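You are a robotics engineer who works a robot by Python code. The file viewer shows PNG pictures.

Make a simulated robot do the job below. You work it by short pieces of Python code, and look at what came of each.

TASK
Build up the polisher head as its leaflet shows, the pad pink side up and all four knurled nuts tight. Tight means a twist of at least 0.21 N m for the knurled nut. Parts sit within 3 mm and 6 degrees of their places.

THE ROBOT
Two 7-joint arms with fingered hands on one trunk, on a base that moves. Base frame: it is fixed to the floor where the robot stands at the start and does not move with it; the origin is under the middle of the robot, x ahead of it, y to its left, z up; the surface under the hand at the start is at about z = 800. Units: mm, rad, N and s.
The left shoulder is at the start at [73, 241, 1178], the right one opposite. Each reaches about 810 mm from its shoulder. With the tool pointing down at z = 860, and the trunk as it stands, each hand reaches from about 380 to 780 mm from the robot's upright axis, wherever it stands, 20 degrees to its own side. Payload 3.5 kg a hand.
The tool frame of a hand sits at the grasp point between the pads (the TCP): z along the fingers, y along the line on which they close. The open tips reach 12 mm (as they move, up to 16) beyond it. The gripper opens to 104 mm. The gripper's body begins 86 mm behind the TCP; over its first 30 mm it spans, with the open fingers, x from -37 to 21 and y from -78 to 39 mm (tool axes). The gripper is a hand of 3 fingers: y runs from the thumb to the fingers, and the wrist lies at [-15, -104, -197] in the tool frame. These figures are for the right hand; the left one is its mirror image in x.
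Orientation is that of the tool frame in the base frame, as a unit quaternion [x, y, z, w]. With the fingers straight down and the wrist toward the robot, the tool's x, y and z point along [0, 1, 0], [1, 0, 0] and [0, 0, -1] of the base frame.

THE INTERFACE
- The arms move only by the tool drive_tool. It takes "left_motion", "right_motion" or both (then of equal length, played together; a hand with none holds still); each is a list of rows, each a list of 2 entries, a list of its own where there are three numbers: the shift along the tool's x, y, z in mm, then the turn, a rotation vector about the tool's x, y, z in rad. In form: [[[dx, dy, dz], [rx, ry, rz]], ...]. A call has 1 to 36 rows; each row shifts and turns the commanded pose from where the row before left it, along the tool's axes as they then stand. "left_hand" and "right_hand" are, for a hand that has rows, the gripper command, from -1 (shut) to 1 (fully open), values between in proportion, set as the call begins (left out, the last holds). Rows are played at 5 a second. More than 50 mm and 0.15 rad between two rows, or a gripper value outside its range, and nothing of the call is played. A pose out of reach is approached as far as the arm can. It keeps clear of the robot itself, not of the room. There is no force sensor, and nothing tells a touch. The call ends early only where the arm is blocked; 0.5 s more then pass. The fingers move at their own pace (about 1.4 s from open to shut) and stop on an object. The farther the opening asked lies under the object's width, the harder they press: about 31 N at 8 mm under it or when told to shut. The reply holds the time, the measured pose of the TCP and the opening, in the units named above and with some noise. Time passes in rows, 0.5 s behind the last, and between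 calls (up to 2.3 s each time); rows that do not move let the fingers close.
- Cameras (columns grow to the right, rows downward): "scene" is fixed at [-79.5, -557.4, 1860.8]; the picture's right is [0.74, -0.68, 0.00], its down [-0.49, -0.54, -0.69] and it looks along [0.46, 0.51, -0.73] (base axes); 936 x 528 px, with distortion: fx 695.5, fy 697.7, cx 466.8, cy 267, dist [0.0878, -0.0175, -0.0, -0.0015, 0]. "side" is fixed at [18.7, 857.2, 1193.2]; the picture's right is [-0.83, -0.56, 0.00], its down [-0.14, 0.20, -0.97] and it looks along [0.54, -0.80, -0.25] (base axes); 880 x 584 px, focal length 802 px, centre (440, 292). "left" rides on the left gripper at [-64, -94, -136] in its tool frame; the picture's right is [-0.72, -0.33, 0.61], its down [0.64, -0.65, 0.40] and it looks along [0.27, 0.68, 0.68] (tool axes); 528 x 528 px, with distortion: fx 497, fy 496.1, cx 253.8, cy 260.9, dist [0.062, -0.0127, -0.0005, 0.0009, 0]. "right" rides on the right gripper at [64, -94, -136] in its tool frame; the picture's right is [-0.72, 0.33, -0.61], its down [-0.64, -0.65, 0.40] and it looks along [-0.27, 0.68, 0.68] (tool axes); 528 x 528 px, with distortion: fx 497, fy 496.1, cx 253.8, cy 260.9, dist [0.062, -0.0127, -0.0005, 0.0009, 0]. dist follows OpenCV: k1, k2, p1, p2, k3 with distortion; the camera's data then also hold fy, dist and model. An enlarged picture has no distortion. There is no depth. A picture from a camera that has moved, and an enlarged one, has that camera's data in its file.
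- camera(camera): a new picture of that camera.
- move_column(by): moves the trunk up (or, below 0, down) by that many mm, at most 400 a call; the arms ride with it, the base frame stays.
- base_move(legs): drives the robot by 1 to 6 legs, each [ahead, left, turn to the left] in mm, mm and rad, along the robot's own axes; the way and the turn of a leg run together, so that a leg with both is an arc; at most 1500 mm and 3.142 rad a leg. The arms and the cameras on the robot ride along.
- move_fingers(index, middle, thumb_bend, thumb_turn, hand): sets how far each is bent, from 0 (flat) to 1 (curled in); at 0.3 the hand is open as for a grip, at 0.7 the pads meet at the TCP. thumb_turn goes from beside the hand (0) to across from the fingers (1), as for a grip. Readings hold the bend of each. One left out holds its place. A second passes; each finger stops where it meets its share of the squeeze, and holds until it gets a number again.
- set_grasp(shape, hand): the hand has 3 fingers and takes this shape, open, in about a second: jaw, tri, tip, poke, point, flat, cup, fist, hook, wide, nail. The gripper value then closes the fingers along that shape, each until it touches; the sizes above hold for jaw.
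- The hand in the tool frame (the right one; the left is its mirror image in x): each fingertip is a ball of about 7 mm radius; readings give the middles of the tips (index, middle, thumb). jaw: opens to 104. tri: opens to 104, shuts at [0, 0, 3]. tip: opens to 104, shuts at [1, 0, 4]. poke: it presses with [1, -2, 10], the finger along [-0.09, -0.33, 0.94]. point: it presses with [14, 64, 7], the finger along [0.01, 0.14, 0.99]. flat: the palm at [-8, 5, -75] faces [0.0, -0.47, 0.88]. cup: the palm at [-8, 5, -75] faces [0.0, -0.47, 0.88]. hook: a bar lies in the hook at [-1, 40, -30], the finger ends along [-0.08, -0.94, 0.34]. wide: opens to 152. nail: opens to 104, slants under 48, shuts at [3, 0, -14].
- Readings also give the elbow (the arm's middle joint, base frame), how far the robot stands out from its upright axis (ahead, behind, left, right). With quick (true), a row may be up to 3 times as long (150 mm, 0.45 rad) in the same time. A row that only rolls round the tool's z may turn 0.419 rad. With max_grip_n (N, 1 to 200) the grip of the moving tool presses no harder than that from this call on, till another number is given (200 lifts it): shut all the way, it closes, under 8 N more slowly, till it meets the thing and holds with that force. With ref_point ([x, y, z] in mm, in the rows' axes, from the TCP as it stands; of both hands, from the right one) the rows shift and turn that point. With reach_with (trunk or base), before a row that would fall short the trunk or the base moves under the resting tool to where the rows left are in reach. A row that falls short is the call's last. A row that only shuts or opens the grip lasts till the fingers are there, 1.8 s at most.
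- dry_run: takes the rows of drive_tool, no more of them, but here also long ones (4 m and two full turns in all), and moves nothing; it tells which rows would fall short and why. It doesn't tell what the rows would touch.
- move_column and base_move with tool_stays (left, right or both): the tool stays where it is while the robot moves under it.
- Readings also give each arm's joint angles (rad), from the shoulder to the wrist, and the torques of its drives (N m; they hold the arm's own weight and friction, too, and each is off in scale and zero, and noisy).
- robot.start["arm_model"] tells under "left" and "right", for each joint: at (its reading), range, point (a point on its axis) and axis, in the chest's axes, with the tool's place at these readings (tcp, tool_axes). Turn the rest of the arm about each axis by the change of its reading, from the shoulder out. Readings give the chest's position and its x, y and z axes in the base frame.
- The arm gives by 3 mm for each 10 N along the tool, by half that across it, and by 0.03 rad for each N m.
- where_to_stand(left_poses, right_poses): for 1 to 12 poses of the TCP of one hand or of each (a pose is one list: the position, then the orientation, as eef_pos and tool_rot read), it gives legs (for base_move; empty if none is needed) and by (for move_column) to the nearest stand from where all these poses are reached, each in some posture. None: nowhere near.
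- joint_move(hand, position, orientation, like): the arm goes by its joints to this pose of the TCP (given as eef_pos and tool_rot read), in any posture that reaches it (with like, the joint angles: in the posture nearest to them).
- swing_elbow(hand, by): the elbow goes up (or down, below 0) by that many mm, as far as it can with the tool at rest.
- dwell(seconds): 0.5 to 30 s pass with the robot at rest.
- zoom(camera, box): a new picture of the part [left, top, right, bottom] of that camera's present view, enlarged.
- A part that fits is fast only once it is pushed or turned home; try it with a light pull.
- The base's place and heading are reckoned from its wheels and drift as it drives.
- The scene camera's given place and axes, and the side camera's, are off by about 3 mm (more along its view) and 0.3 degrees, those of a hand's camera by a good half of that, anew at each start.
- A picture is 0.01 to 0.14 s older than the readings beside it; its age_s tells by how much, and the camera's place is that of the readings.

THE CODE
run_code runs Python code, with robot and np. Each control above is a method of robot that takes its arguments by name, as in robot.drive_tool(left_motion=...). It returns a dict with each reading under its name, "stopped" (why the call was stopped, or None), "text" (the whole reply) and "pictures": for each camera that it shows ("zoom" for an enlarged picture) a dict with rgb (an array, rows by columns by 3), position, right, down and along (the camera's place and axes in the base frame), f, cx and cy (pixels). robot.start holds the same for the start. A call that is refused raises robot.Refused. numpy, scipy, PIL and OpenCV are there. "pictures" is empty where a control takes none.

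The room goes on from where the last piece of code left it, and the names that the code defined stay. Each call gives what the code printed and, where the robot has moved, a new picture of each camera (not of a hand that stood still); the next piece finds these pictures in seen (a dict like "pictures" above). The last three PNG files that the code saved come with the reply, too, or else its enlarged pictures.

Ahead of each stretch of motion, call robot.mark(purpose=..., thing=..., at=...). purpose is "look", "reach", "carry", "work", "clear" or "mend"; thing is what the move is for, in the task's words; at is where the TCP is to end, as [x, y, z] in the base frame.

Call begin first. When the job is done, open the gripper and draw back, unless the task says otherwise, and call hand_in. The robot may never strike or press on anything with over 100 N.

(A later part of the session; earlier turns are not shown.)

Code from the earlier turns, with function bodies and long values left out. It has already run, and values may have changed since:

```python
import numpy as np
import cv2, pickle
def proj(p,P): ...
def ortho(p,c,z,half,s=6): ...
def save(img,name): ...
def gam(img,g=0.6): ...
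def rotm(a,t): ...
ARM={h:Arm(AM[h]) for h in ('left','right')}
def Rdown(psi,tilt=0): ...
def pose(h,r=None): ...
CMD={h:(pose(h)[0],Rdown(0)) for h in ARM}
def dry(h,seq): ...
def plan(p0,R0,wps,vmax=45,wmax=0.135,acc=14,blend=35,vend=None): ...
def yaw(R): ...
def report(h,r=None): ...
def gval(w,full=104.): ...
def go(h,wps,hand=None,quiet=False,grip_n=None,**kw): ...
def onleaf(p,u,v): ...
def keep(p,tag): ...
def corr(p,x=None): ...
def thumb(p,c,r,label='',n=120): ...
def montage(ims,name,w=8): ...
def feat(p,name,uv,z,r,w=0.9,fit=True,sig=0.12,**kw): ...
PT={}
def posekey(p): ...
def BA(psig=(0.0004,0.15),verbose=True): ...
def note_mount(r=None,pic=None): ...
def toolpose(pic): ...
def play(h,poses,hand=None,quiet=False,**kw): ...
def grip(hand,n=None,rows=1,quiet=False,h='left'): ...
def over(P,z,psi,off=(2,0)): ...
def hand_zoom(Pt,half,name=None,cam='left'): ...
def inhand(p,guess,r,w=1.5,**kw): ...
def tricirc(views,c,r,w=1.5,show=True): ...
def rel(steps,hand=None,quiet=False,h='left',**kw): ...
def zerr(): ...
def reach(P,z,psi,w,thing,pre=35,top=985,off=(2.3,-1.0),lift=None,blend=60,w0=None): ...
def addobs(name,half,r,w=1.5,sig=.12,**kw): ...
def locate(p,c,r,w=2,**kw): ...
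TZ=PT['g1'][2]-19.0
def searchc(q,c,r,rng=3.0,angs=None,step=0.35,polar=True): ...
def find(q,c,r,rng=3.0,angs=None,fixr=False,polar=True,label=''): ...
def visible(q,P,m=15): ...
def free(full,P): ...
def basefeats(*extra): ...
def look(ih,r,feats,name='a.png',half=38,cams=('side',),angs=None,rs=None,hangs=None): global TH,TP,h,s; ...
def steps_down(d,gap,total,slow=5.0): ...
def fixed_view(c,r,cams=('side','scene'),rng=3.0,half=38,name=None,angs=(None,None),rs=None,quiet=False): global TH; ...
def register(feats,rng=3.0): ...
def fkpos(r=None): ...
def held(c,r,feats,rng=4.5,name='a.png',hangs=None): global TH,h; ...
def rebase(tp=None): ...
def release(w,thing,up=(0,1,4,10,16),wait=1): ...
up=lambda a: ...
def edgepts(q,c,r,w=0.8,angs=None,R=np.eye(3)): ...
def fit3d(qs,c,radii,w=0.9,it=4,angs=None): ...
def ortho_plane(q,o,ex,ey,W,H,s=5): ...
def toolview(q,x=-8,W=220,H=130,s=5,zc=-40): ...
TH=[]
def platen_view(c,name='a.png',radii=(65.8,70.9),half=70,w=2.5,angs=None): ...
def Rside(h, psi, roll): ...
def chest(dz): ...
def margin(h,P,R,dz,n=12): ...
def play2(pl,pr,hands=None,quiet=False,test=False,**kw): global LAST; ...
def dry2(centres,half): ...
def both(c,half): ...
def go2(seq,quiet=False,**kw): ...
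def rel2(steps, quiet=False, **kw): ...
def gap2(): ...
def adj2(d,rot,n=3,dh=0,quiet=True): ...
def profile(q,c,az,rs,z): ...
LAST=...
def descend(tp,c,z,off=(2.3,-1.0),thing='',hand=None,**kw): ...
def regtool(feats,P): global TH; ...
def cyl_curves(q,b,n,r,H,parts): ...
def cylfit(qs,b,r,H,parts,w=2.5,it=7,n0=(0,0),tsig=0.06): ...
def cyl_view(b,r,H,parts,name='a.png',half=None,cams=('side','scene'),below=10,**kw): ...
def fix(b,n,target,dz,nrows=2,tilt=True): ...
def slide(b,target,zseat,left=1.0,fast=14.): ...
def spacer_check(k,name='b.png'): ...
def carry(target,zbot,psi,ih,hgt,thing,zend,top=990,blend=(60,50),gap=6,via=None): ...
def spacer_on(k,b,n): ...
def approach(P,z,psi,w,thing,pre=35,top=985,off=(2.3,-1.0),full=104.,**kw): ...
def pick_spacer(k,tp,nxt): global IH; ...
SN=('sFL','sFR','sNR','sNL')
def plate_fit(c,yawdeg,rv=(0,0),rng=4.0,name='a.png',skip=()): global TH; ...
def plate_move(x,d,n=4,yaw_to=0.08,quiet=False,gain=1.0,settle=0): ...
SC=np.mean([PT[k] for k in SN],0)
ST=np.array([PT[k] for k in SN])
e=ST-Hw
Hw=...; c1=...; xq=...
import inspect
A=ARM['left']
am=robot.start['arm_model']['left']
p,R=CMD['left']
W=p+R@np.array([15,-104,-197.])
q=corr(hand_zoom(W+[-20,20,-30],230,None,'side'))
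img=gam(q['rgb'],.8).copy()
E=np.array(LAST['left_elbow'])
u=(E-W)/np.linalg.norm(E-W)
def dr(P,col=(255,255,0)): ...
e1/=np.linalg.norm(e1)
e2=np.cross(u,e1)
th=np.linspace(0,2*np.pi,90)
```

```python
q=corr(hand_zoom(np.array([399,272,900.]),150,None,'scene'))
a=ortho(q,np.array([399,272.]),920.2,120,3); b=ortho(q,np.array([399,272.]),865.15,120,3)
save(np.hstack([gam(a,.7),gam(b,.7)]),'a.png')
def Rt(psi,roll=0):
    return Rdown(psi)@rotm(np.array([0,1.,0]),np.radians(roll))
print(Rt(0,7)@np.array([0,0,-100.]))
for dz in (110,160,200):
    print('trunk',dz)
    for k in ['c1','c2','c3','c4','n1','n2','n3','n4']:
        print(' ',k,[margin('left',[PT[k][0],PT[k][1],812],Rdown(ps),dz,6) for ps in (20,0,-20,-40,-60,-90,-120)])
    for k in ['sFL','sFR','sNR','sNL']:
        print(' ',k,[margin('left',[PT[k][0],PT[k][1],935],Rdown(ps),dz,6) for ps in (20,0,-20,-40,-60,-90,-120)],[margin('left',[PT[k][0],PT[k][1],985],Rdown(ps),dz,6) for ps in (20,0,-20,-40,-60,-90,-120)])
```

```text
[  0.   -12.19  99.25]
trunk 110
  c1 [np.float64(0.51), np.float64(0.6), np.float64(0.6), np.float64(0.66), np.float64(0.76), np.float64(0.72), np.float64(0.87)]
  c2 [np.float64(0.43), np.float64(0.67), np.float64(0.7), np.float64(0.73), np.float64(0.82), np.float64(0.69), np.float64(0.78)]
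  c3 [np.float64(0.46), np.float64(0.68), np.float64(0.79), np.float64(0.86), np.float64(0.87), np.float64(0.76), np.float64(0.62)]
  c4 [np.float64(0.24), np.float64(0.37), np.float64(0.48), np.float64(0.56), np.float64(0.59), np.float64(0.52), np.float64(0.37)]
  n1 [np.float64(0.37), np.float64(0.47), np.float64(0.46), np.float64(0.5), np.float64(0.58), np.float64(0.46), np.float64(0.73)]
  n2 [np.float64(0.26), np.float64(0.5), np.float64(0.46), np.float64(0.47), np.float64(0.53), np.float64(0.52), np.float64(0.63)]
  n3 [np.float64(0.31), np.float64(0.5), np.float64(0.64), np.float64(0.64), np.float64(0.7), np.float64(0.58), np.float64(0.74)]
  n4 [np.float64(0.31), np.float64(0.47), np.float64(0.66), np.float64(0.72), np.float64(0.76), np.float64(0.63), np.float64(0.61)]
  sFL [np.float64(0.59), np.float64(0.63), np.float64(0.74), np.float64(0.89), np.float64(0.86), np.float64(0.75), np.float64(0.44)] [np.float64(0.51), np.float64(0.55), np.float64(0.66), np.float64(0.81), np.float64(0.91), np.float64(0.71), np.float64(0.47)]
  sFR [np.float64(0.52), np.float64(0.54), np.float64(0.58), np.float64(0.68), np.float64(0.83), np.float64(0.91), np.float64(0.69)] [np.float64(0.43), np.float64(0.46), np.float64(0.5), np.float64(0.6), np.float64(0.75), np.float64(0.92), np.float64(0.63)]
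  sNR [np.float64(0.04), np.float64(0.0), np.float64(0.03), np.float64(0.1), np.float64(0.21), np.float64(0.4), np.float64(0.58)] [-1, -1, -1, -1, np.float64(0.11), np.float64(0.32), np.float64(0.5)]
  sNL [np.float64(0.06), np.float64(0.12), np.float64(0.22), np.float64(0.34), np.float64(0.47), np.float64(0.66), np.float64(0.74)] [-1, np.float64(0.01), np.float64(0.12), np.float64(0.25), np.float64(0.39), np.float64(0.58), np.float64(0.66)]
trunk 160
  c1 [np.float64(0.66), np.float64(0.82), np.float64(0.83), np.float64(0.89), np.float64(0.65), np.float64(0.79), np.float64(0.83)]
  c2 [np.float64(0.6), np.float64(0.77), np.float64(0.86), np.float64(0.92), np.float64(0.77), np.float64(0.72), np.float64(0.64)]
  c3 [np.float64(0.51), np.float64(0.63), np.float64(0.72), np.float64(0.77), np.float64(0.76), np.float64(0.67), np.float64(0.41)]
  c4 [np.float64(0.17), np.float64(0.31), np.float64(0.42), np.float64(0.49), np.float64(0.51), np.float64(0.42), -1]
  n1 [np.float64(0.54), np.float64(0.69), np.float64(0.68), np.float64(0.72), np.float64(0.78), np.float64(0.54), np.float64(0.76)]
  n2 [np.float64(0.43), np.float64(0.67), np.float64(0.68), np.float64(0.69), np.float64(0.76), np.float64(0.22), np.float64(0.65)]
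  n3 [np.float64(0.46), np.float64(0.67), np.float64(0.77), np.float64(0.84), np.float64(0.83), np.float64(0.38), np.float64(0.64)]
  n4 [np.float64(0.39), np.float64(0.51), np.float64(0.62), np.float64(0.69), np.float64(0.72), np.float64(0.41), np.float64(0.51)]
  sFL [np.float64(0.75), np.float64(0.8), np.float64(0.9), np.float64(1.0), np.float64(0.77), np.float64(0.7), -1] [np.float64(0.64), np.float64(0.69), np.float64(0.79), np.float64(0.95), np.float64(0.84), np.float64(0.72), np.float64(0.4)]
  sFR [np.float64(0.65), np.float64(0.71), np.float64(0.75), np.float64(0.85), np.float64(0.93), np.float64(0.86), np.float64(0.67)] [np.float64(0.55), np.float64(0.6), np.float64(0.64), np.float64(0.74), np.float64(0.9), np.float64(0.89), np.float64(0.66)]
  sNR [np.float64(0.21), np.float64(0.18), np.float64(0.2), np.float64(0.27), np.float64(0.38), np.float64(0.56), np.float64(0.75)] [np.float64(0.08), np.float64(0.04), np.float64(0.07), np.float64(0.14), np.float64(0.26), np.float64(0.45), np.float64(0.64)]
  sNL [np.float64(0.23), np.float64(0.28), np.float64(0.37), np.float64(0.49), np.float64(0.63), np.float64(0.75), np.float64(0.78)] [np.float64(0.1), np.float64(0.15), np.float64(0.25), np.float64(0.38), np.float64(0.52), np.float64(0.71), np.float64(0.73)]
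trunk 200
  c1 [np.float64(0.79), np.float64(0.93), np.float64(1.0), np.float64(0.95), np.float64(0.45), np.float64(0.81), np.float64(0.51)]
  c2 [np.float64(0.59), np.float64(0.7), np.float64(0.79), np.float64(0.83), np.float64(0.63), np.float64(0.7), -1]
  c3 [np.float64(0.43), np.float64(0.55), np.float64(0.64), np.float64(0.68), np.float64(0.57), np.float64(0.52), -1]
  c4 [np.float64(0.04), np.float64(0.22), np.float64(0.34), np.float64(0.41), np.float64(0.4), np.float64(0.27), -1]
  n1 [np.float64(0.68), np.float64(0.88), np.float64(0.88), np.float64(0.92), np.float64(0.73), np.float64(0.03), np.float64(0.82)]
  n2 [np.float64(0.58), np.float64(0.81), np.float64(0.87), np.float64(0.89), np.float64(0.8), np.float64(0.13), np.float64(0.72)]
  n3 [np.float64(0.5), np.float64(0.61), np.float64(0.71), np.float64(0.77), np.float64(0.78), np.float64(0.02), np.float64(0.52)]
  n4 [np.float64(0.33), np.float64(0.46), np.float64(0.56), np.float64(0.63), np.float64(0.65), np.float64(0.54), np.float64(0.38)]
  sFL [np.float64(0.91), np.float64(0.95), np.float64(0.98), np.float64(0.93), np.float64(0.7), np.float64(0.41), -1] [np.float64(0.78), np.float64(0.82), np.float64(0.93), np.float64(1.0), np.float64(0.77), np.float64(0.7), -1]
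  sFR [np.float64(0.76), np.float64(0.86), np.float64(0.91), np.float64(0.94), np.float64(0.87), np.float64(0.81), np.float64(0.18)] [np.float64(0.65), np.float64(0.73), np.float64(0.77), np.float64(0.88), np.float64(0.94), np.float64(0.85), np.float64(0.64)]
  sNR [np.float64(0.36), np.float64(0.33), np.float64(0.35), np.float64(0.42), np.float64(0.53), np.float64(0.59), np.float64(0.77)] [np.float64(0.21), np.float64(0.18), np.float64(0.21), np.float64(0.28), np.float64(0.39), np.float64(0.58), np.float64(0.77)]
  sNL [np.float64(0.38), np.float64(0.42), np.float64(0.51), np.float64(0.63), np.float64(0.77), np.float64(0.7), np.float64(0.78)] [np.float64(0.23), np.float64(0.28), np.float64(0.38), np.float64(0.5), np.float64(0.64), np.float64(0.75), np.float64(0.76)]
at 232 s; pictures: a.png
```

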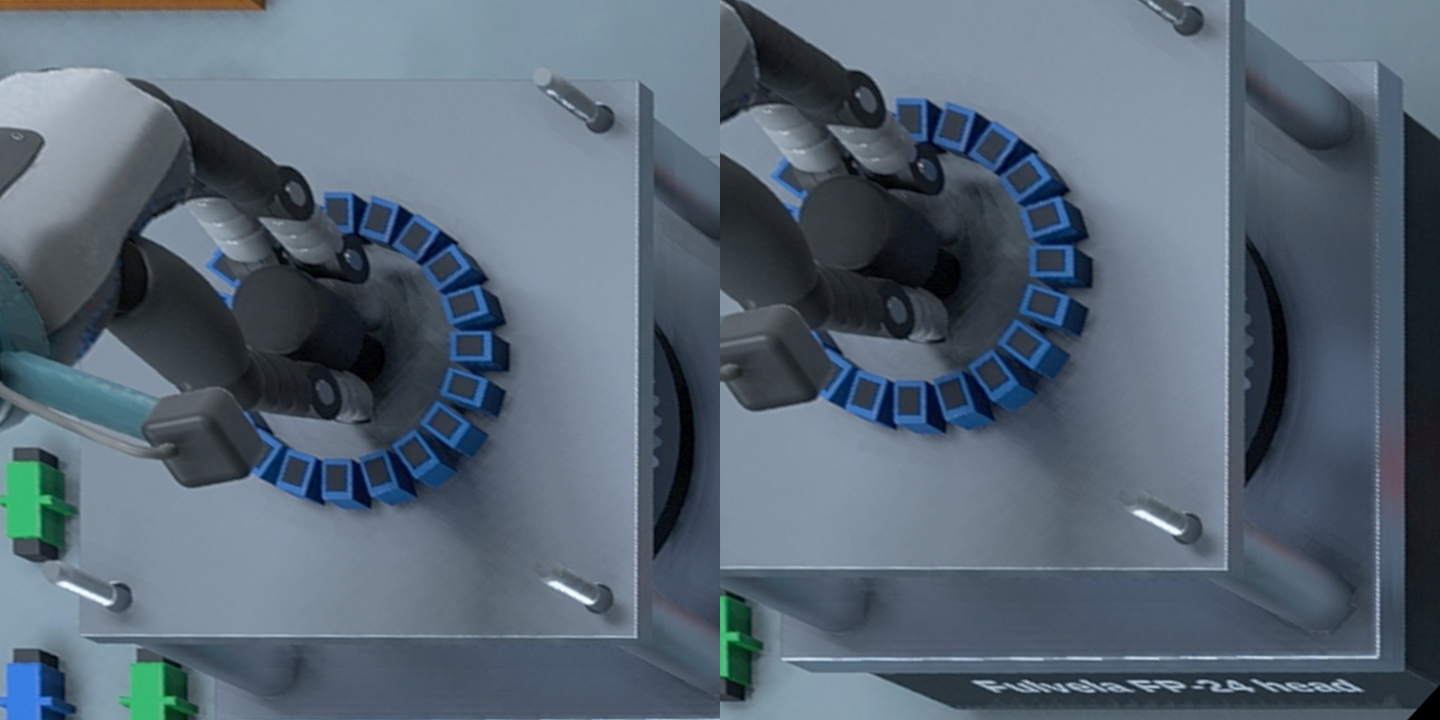

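```python
TOP=920.2
def overR(P,z,R,off=(1.8,-0.3)):
    return np.array([P[0],P[1],z])-R@np.array([off[0],off[1],0.])
def leave_and_reach(first,P,z,R,w,thing,pre=32,top=985,lift=30,blend=50,via=None,what='top plate'):
    """let go (rows of 'first' while the fingers open), then flow on to above the next part"""
    p0,R0=CMD['left']; q=overR(P,z,R); poses=[]; p=p0
    for s_ in first: p=p+np.array(s_,float); poses.append((p,R0))
    wps=[((p[0],p[1],top),R0,lift)]+(via or [])+[((q[0],q[1],top-25),R,blend),(q+[0,0,pre],R)]
    d=dry('left',[x[:2] for x in wps]+[(q,R)])
    if 'short' in d['text']: print(d['text']); raise RuntimeError('short')
    return poses,plan(p,R0,wps,vend=7),q
R=Rt(0,5); zg=TZ+12.0
a,b,q=leave_and_reach([(0,0,.6),(0,0,.8),(0,0,.6),(0,0,0),(0,0,3),(0,0,8),(0,0,14)],PT['c1'],zg,R,38,'red collar',top=1000,lift=15,via=[((392,175,1000),Rt(0,5),25)])
for x in a+b: print(x[0].round(1))
```

```text
[397.9 271.  933.3]
[397.9 271.  934.1]
[397.9 271.  934.7]
[397.9 271.  934.7]
[397.9 271.  937.7]
[397.9 271.  945.7]
[397.9 271.  959.7]
[397.9 271.  973.3]
[397.6 266.9 996.6]
[ 395.3  229.4 1000. ]
[392.7 185.8 999.1]
[390.4 148.5 980.8]
[389.8 137.8 945.5]
[389.8 137.8 911.4]
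[389.8 137.8 884. ]
[389.8 137.8 863.5]
[389.8 137.8 849.9]
[389.8 137.8 843. ]
at 232 s; pictures: scene, side
```

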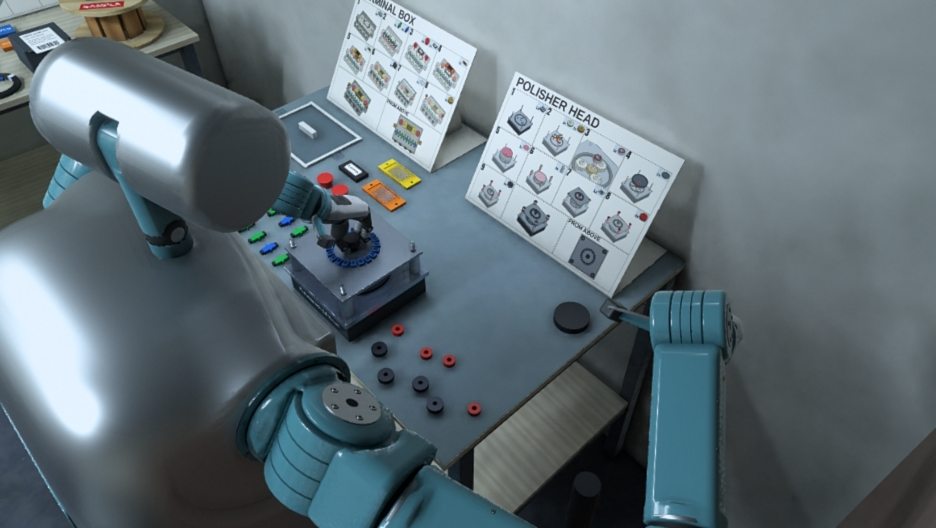

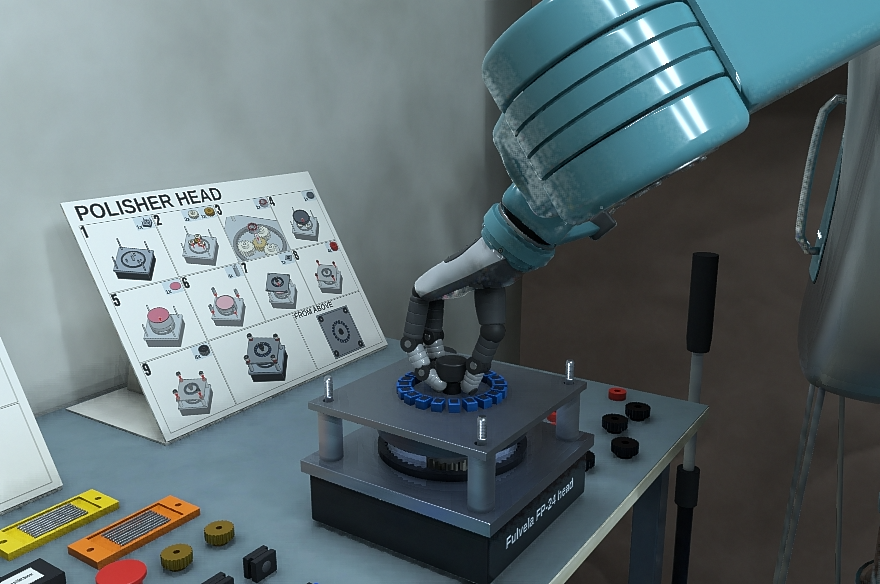

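```python
p=CMD['left'][0]
robot.mark(purpose='clear',thing='top plate',at=(p+[0,0,36]).tolist())
rel([(0,0,.6),(0,0,.8),(0,0,.6),(0,0,0.5),(0,0,3.5),(0,0,8),(0,0,11),(0,0,11)],hand=gval(38),max_grip_n=200)
assert LAST['stopped'] is None and LAST['left_gripper_width']>34
R=Rt(0,5); q=overR(PT['c1'],zg,R); p=CMD['left'][0]
robot.mark(purpose='reach',thing='red collar',at=q.tolist())
go('left',[((p[0]-1,p[1]-25,988),CMD['left'][1],15),((391,150,988),R,30),((q[0],q[1],940),R,25),(q+[0,0,30],R)],hand=gval(34),vend=7)
tp=regtool({'c1':(PT['c1'],4.4,1)},PT['c1']); print(tp,tp-CMD['left'][0]); montage(TH,'a.png',4)
hand_zoom(np.array([390,160,860.]),110,'b.png','scene')
```

```text
left t 235.6 pos [397.6 271.4 967.2] err [-0.29  0.4  -1.48] yaw 5.6 roterr(mrad) [ 0.7 -1.7 -5.1] w 38.3 stopped None
   q [0.997, 1.169, -1.377, 2.356, 0.44, -1.367, 1.37] tq [7.27, 3.55, 2.51, 1.24, -0.72, 0.3, 0.08] tips [[-5.8, 26.1, 3.7], [11.0, 25.9, 3.5], [-0.3, -27.6, 2.6]] chest [24.9, -0.5, 1290.9]
left t 238.3 pos [388.9 137.2 839.8] err [-0.86 -0.61 -1.24] yaw -0.1 roterr(mrad) [ 0.4  0.1 -1.4] w 34.6 stopped None
   q [0.848, 0.653, -1.588, 1.997, 0.124, -1.41, 1.501] tq [8.66, 1.01, 2.35, 2.17, -0.72, 0.19, 0.12] tips [[-5.6, 23.6, 4.2], [11.4, 24.8, 3.9], [-0.1, -24.9, 2.8]] chest [24.6, -0.5, 1291.3]
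register [0.06 0.43 0.24] [('c1', 0.04, 0.06)]
[389.82 137.92 839.63] [ 0.05  0.11 -1.41]
at 238 s; pictures: scene, left, side, a.png, b.png
```

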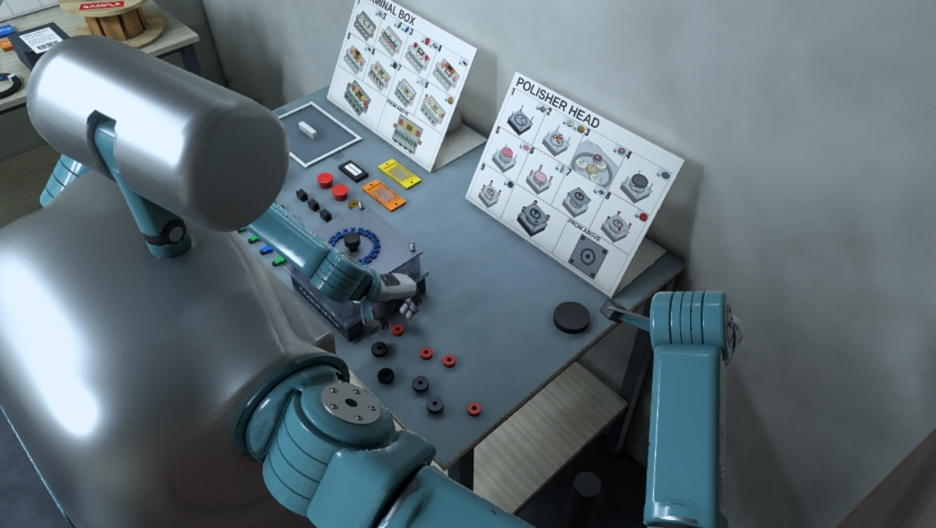

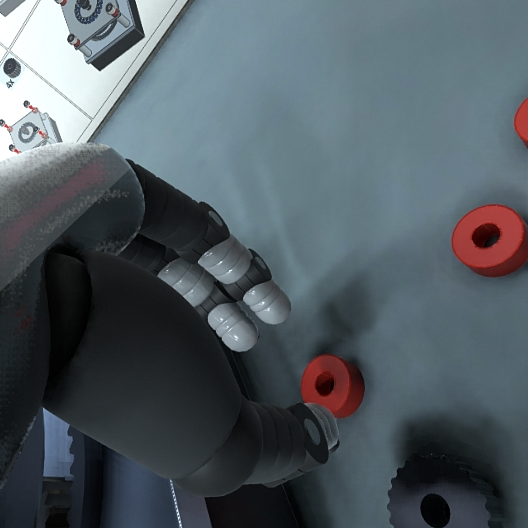

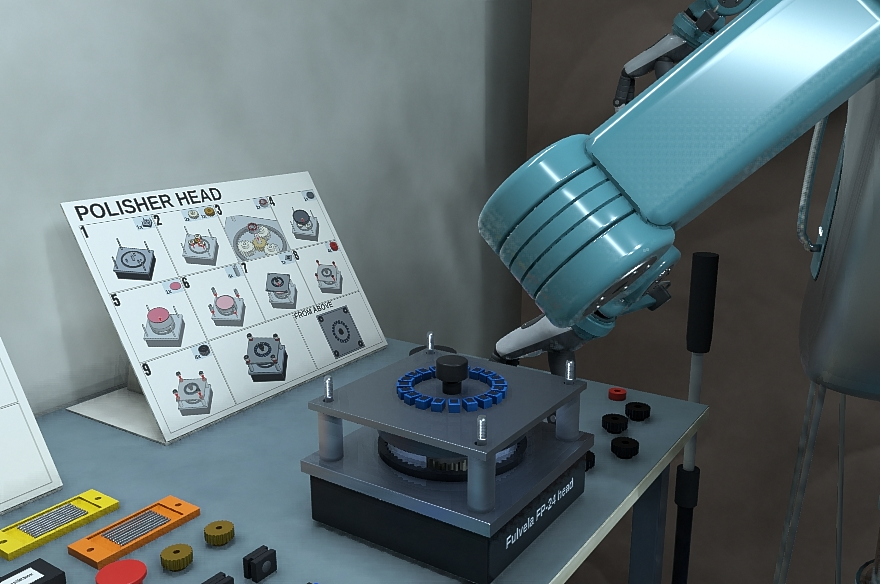

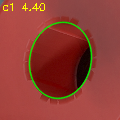

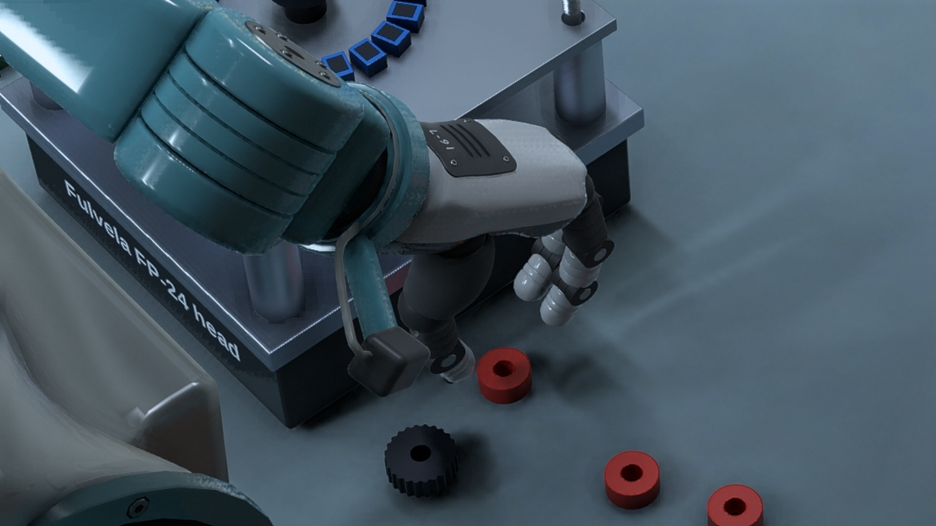

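```python
print(LAST['left_elbow'])
descend(tp,PT['c1'],zg,off=(1.8,-0.3),thing='red collar')
print(LAST['stopped'],pose('left')[0])
grip(-1,8,rows=4)
IH=held(PT['c1'],4.4,{'c2':(PT['c2'],4.4,1),'n1':(PT['n1'],4.3,1)},'a.png')
hand_zoom(PT['c1'],40,'b.png','scene')
```

```text
[225.4, 400.3, 1104.5]
descend by [ -0.05  -0.11 -28.59]
None [390.6 138.4 812.8]
left t 241.0 pos [390.6 138.7 813. ] err [0.84 0.89 1.96] yaw -0.1 roterr(mrad) [-1.  -1.4 -1.5] w 15.6 stopped None
   q [0.806, 0.63, -1.599, 1.911, 0.073, -1.347, 1.518] tq [7.63, 1.21, 1.29, 2.26, 0.09, 0.22, 0.07] tips [[-6.4, 15.4, 3.8], [11.1, 12.6, 3.7], [-0.5, -15.4, 2.9]] chest [24.6, -0.5, 1291.3]
register [ 1.56  0.   -0.42] [('c2', 0.13, 0.1), ('n1', 0.21, 0.1)]
Traceback (most recent call last):
  File "code98", line 5, in <module>
    IH=held(PT['c1'],4.4,{'c2':(PT['c2'],4.4,1),'n1':(PT['n1'],4.3,1)},'a.png')
  File "code38", line 11, in held
    cc,rr,res=find(q,np.array(c),r,rng,hangs,label='held'); ih=R.T@(cc-tp); print('held',cc,round(rr,2),round(res,2),'tool',tp,'err',tp-CMD['left'][0],'inhand',ih)
              ~~~~^^^^^^^^^^^^^^^^^^^^^^^^^^^^^^^^^^^^^^^^
  File "code34", line 11, in find
    c1=searchc(q,c,r,rng,angs,polar=polar); cc,rr,res=fitc(q,c1,c1[2],r,w=0.6,angs=angs,fixr=fixr); TH.append(thumb(q,cc,rr,label+' %.2f'%rr)); return cc,rr,res
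  File "code34", line 5, in searchc
    g=np.arange(-rng,rng+1e-6,step); C=(np.array(c)+g[:,None,None]*A[0]+g[None,:,None]*A[1]).reshape(-1,3)
                ^^^^
TypeError: bad operand type for unary -: 'str'
at 241 s; pictures: scene, left, side, 833_zoom.png, 835_zoom.png, 837_zoom.png
```

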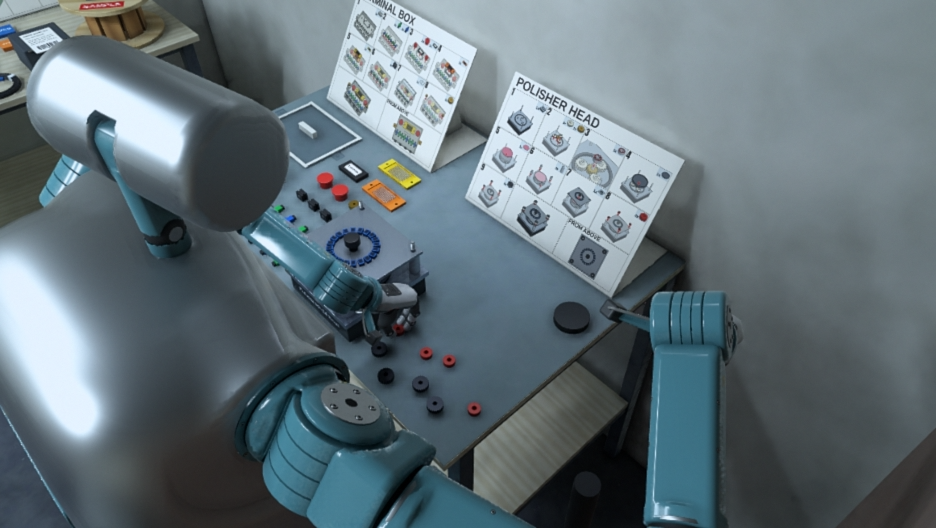

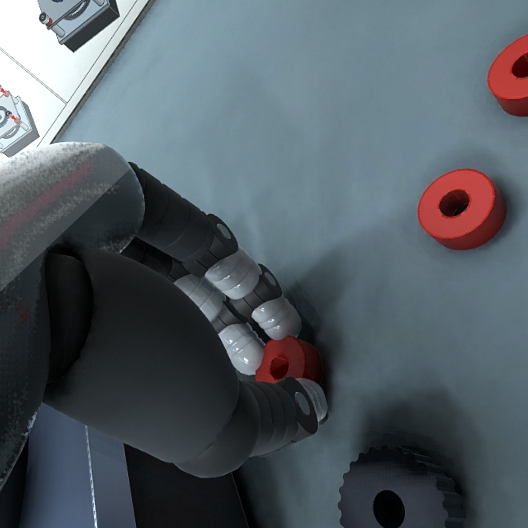

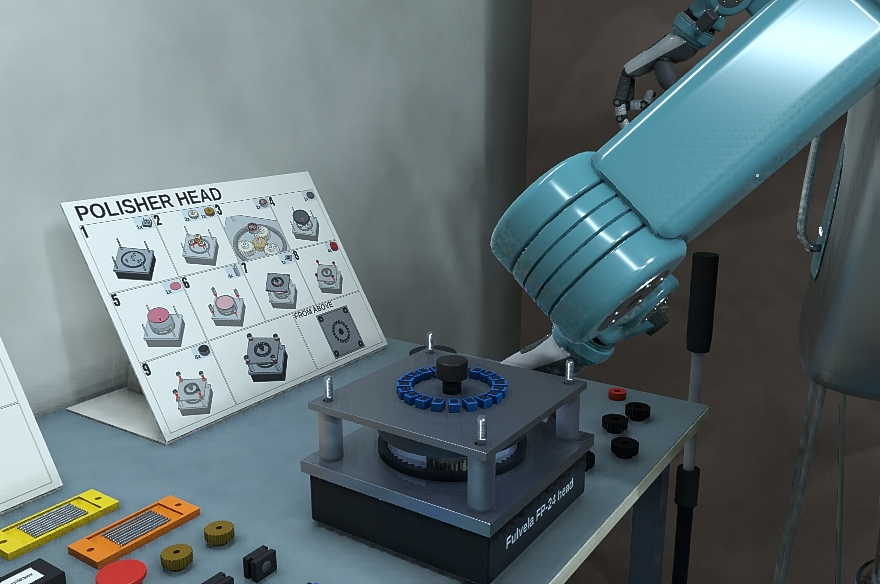

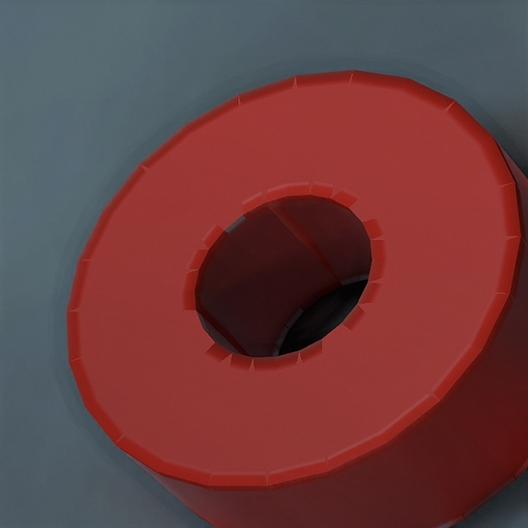

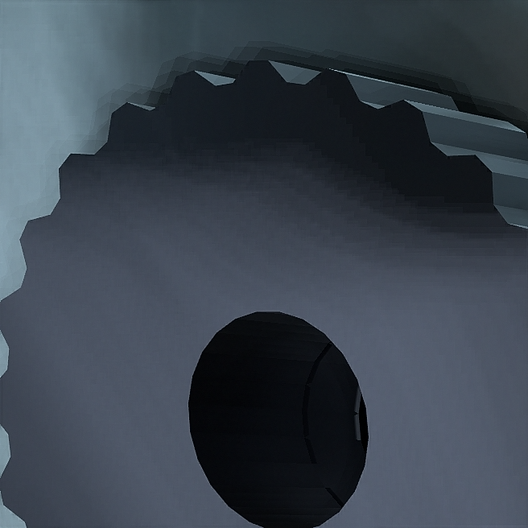

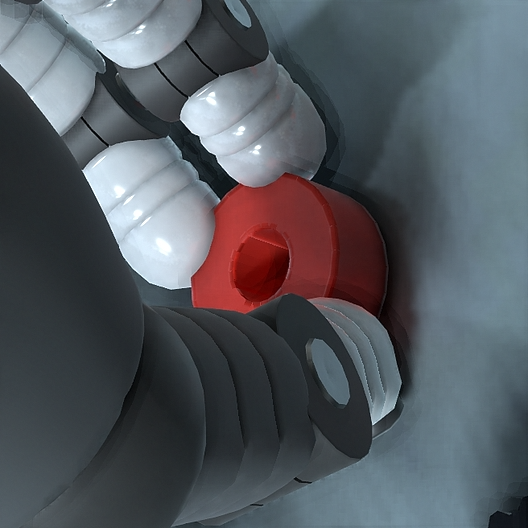

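```python
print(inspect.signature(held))
cmd0=CMD['left']
IH=held(PT['c1'],4.4,{'c2':(PT['c2'],4.4,1),'n1':(PT['n1'],4.3,1)},name='a.png')
print(cmd0[0],CMD['left'][0])
hand_zoom(PT['c1'],40,'b.png','scene')
```

```text
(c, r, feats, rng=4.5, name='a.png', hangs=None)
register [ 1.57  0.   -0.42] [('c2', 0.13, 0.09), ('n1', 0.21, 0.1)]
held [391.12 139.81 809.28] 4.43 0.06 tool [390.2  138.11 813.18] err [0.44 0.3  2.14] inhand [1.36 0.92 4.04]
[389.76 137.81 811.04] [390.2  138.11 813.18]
at 241 s; pictures: a.png, b.png
```

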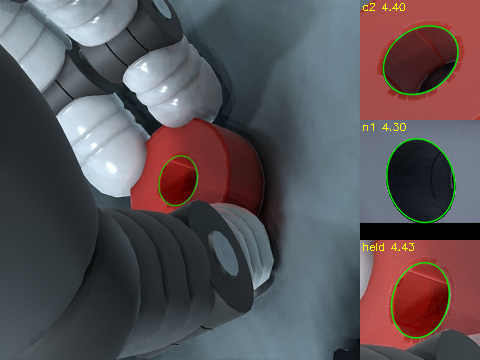

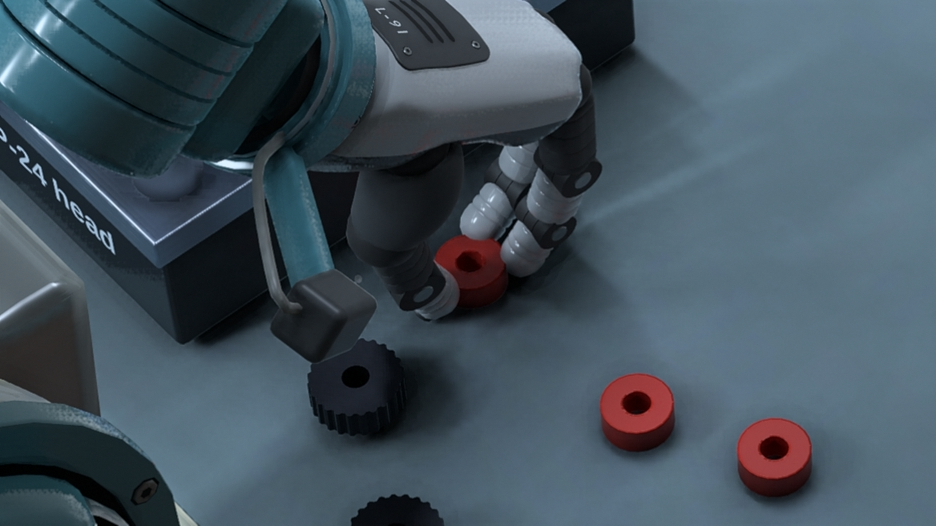

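```python
robot.mark(purpose='reach',thing='red collar',at=(CMD['left'][0]+[0,0,-2.4]).tolist())
rel([(0,0,-0.8),(0,-0.2,-1.6)],hand=gval(23),quiet=True); print(pose('left')[0])
grip(-1,8,rows=3)
IH=held(np.array([391.1,139.8,809.28]),4.4,{'c2':(PT['c2'],4.4,1),'n1':(PT['n1'],4.3,1)},name='a.png')
hand_zoom(PT['c1'],40,'b.png','scene')
```

```text
[390.1 137.4 811.4]
left t 243.9 pos [391.4 136.1 812.3] err [ 1.2  -1.81  1.52] yaw -0.2 roterr(mrad) [-6.6 -1.2 -4.3] w 17.0 stopped None
   q [0.803, 0.625, -1.597, 1.904, 0.07, -1.342, 1.52] tq [6.2, 1.62, 0.33, 1.39, 0.4, -0.13, -0.03] tips [[-6.0, 13.8, 4.2], [11.3, 12.5, 4.4], [-0.4, -16.6, 3.0]] chest [25.6, 0.5, 1290.0]
register [1.47 0.73 0.96] [('c2', 0.1, 0.03), ('n1', 0.01, 0.03)]
held [391.34 138.4  809.28] 4.36 0.08 tool [391.42 135.93 811.85] err [ 1.22 -1.98  1.07] inhand [ 2.26 -0.1   2.77]
at 244 s; pictures: scene, side, a.png, b.png
```

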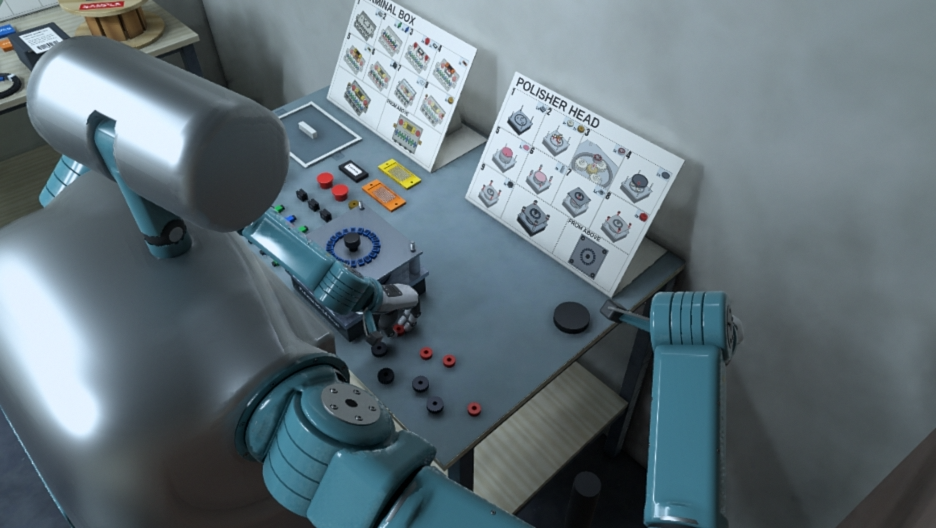

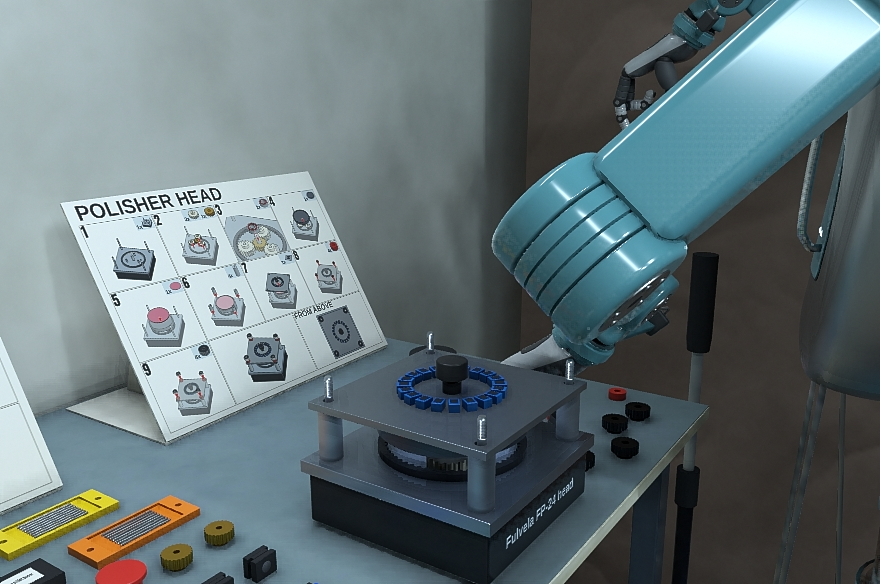

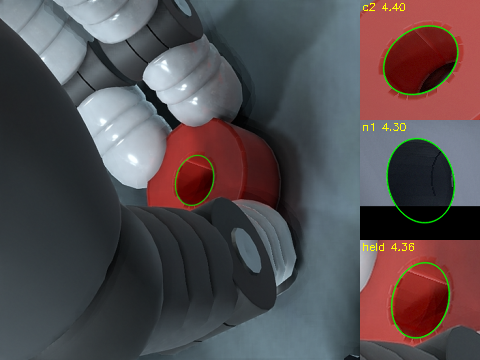

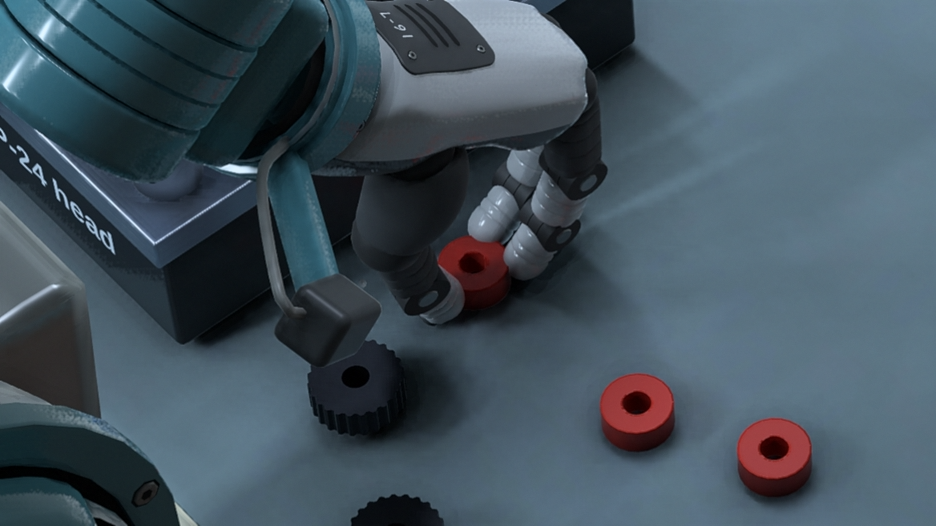

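```python
CMD['left']=(np.array([389.9,137.7,809.2]),CMD['left'][1])
def carryR(target,R,ih,hgt,thing,zend,top=975,gap=6,blend=(45,25),via=None,settle=1):
    ctop=np.array([target[0],target[1],target[2]+gap+hgt]); q=ctop-R@ih; p0,R0=CMD['left']; top=max(top,q[2]+8)
    wps=[((p0[0],p0[1],top),R0,blend[0])]+(via or [])+[((q[0],q[1],top),R,blend[1]),(q,R)]
    d=dry('left',[w[:2] for w in wps]+[((q[0],q[1],zend),R)])
    if 'short' in d['text']: print(d['text']); raise RuntimeError('short')
    robot.mark(purpose='carry',thing=thing,at=[q[0],q[1],zend]); P=plan(*CMD['left'],wps,vend=6,acc=12); play('left',P+[P[-1]]*settle); return ctop
ct=carryR(PT['sFR'],Rt(0,5),IH,10,'red collar',933.5,top=978)
hand_zoom(ct-[0,0,8],30,'a.png','scene'); hand_zoom(ct-[0,0,8],30,'b.png','side'); hand_zoom(ct-[0,0,8],30,'c.png','left')
```

```text
left t 246.8 pos [478.8 189.3 961. ] err [-0.46 -0.59 -0.92] yaw -0.1 roterr(mrad) [-2.4  2.9 -1.3] w 14.3 stopped None
   q [1.082, 0.789, -1.344, 2.012, 0.517, -1.403, 1.201] tq [10.73, 1.4, 3.01, 1.76, -0.72, 0.29, 0.14] tips [[-6.4, 13.1, 3.0], [11.3, 12.5, 4.4], [-0.1, -16.3, 3.0]] chest [25.7, 0.0, 1290.4]
at 247 s; pictures: scene, left, side, a.png, b.png, c.png
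```

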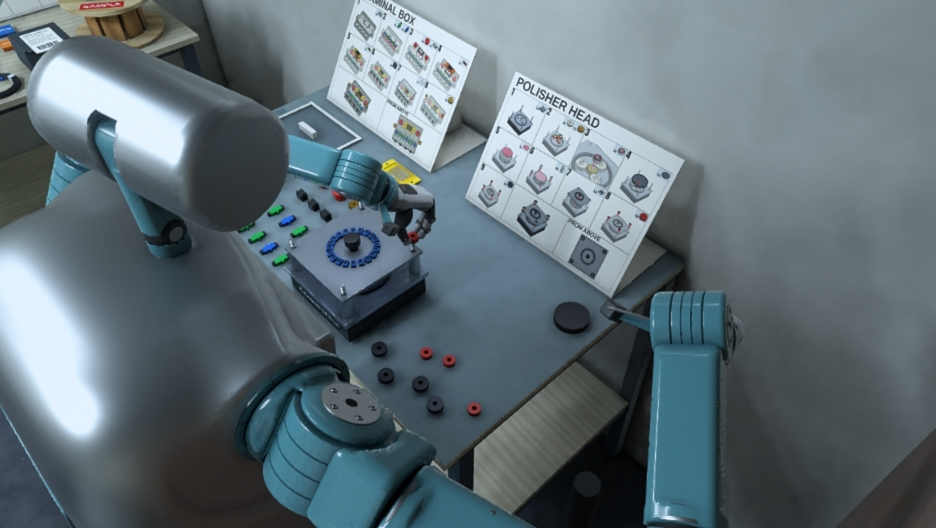

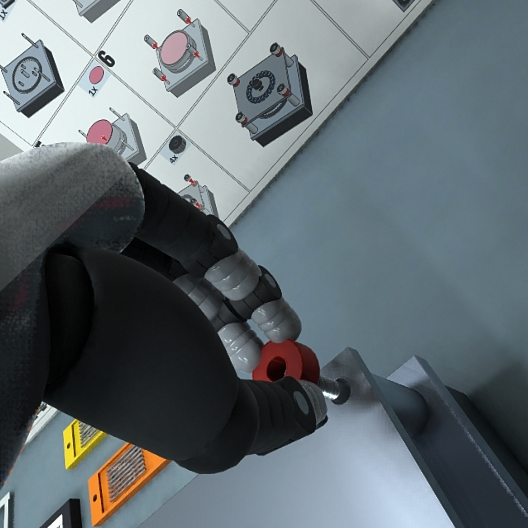

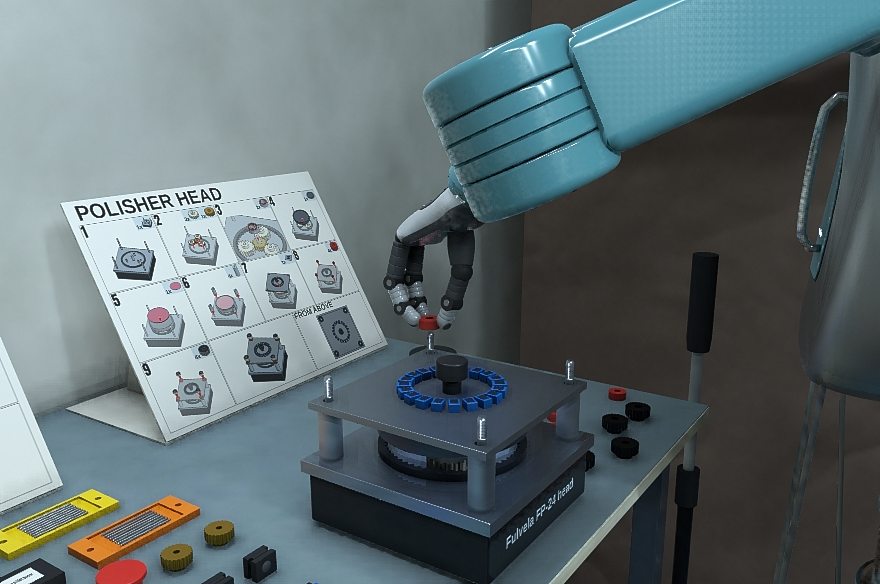

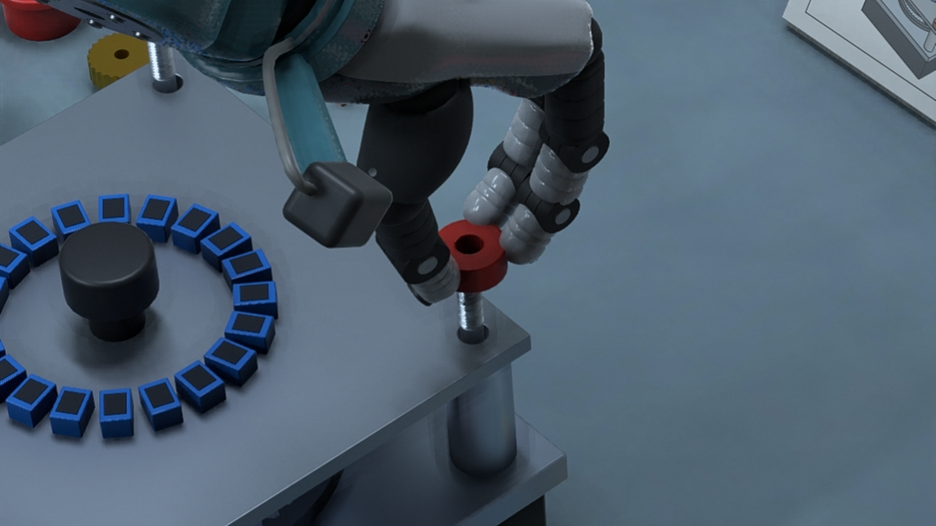

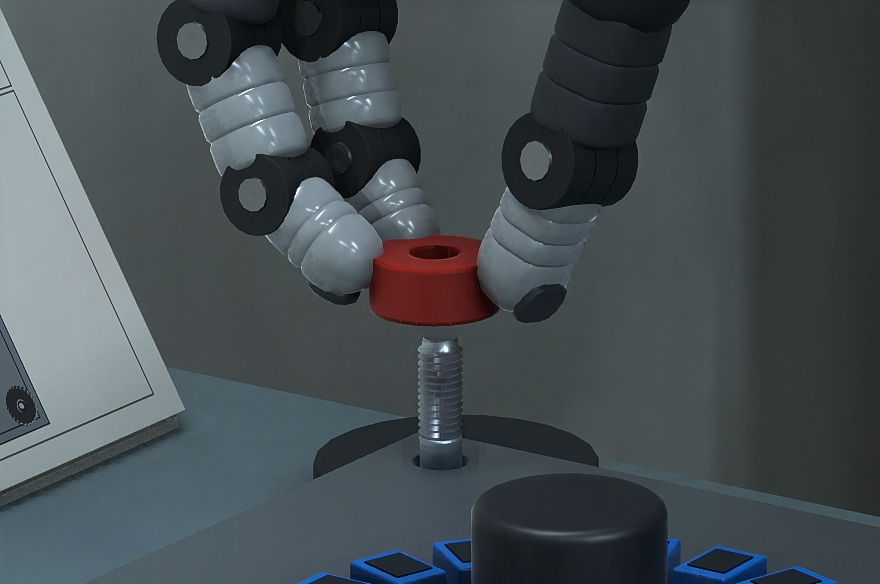

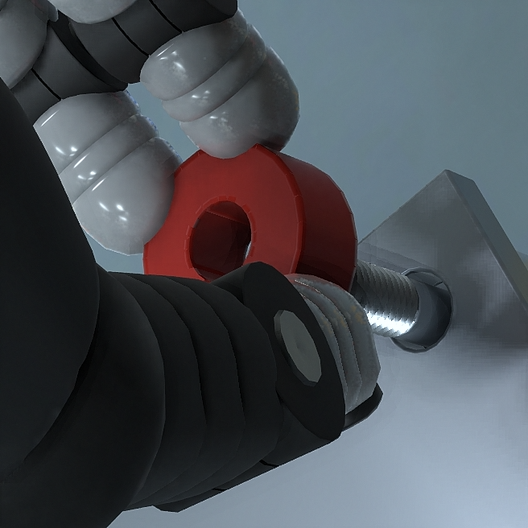

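```python
c,e=fixed_view(ct,4.4,rng=3.5,half=25,name='a.png'); print(c-PT['sFR'])
```

```text
part [480.53 192.12 958.32] res [0.08 0.08]
[ 1.36 -0.26 14.96]
at 247 s; pictures: a.png
```

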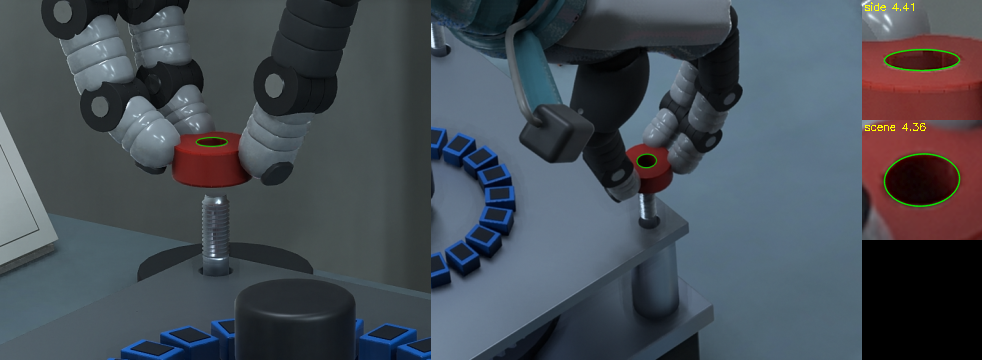

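```python
RB=4.4
def cyl_curves(q,b,n,r,H,parts):
    v=b+n*H/2-q['position']; e1=np.cross(v,n); e1/=np.linalg.norm(e1); e2=np.cross(n,e1)
    if e2@v<0: e2=-e2
    P=[];N=[];K=[]
    for k,(lo,hi) in parts.items():
        if k=='side':
            for sg in (-1,1):
                t=np.arange(lo,hi,0.8); P.append(b+np.outer(t,n)+sg*r*e1); N.append(np.tile(sg*e1,(len(t),1))); K+=[k+str(sg)]*len(t)
        else:
            a=np.radians(np.arange(lo,hi,4)); U=np.outer(np.sin(a),e1)-np.outer(np.cos(a),e2)
            P.append(b+(n*H if k in('top','bore') else 0)+(RB if k=='bore' else r)*U); N.append(U); K+=[k]*len(a)
    return np.vstack(P),np.vstack(N),np.array(K)
CP_=[{'bore':(-180,180),'bottom':(-70,70)}]*2
b,n=cyl_view(c-[0,0,10],10.85,10,CP_,'a.png',w=1.0,half=22); print(b-PT['sFR'], b+n*10-c)
```

```text
bottom [480.65 191.91 948.27] tilt deg [-0.6  1. ] res 0.04
[ 1.49 -0.46  4.9 ] [ 0.02 -0.03 -0.06]
at 247 s; pictures: a.png
```

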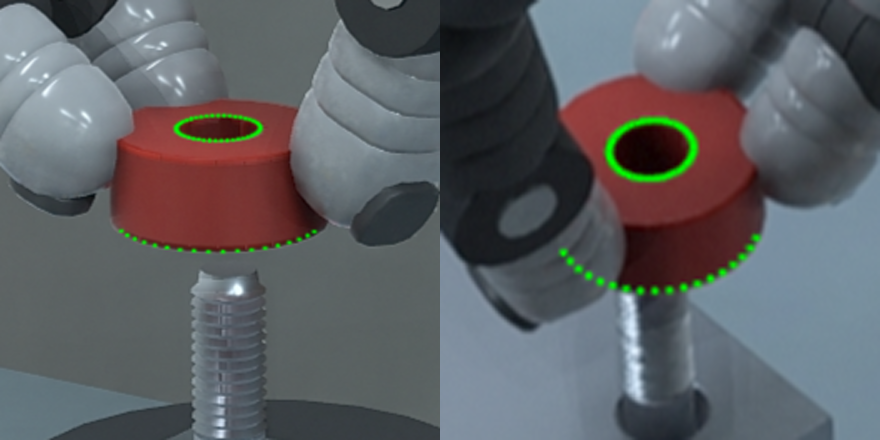

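```python
zb=slide(b,PT['sFR'],TOP,left=0.8); report('left')
b2,n2=cyl_view(np.r_[PT['sFR'][:2],zb],10.85,10,[{'top':(-60,60),'bottom':(-60,60)}]*2,'a.png',w=1.6,half=25); print(b2-np.r_[PT['sFR'][:2],TOP])
```

```text
left t 248.7 pos [477.6 189.4 934.4] err [-0.17 -0.95 -0.26] yaw -0.1 roterr(mrad) [-2.4  2.9 -1.3] w 14.4 stopped None
   q [1.049, 0.782, -1.389, 1.974, 0.461, -1.346, 1.23] tq [10.81, 1.14, 3.08, 1.6, -0.69, 0.35, 0.12] tips [[-6.4, 13.1, 3.0], [11.3, 12.5, 4.4], [-0.1, -16.3, 3.0]] chest [25.6, 0.0, 1290.9]
bottom [478.31 191.05 921.61] tilt deg [-1.   3.5] res 0.05
[-0.85 -1.32  1.41]
at 249 s; pictures: scene, left, side, a.png
```

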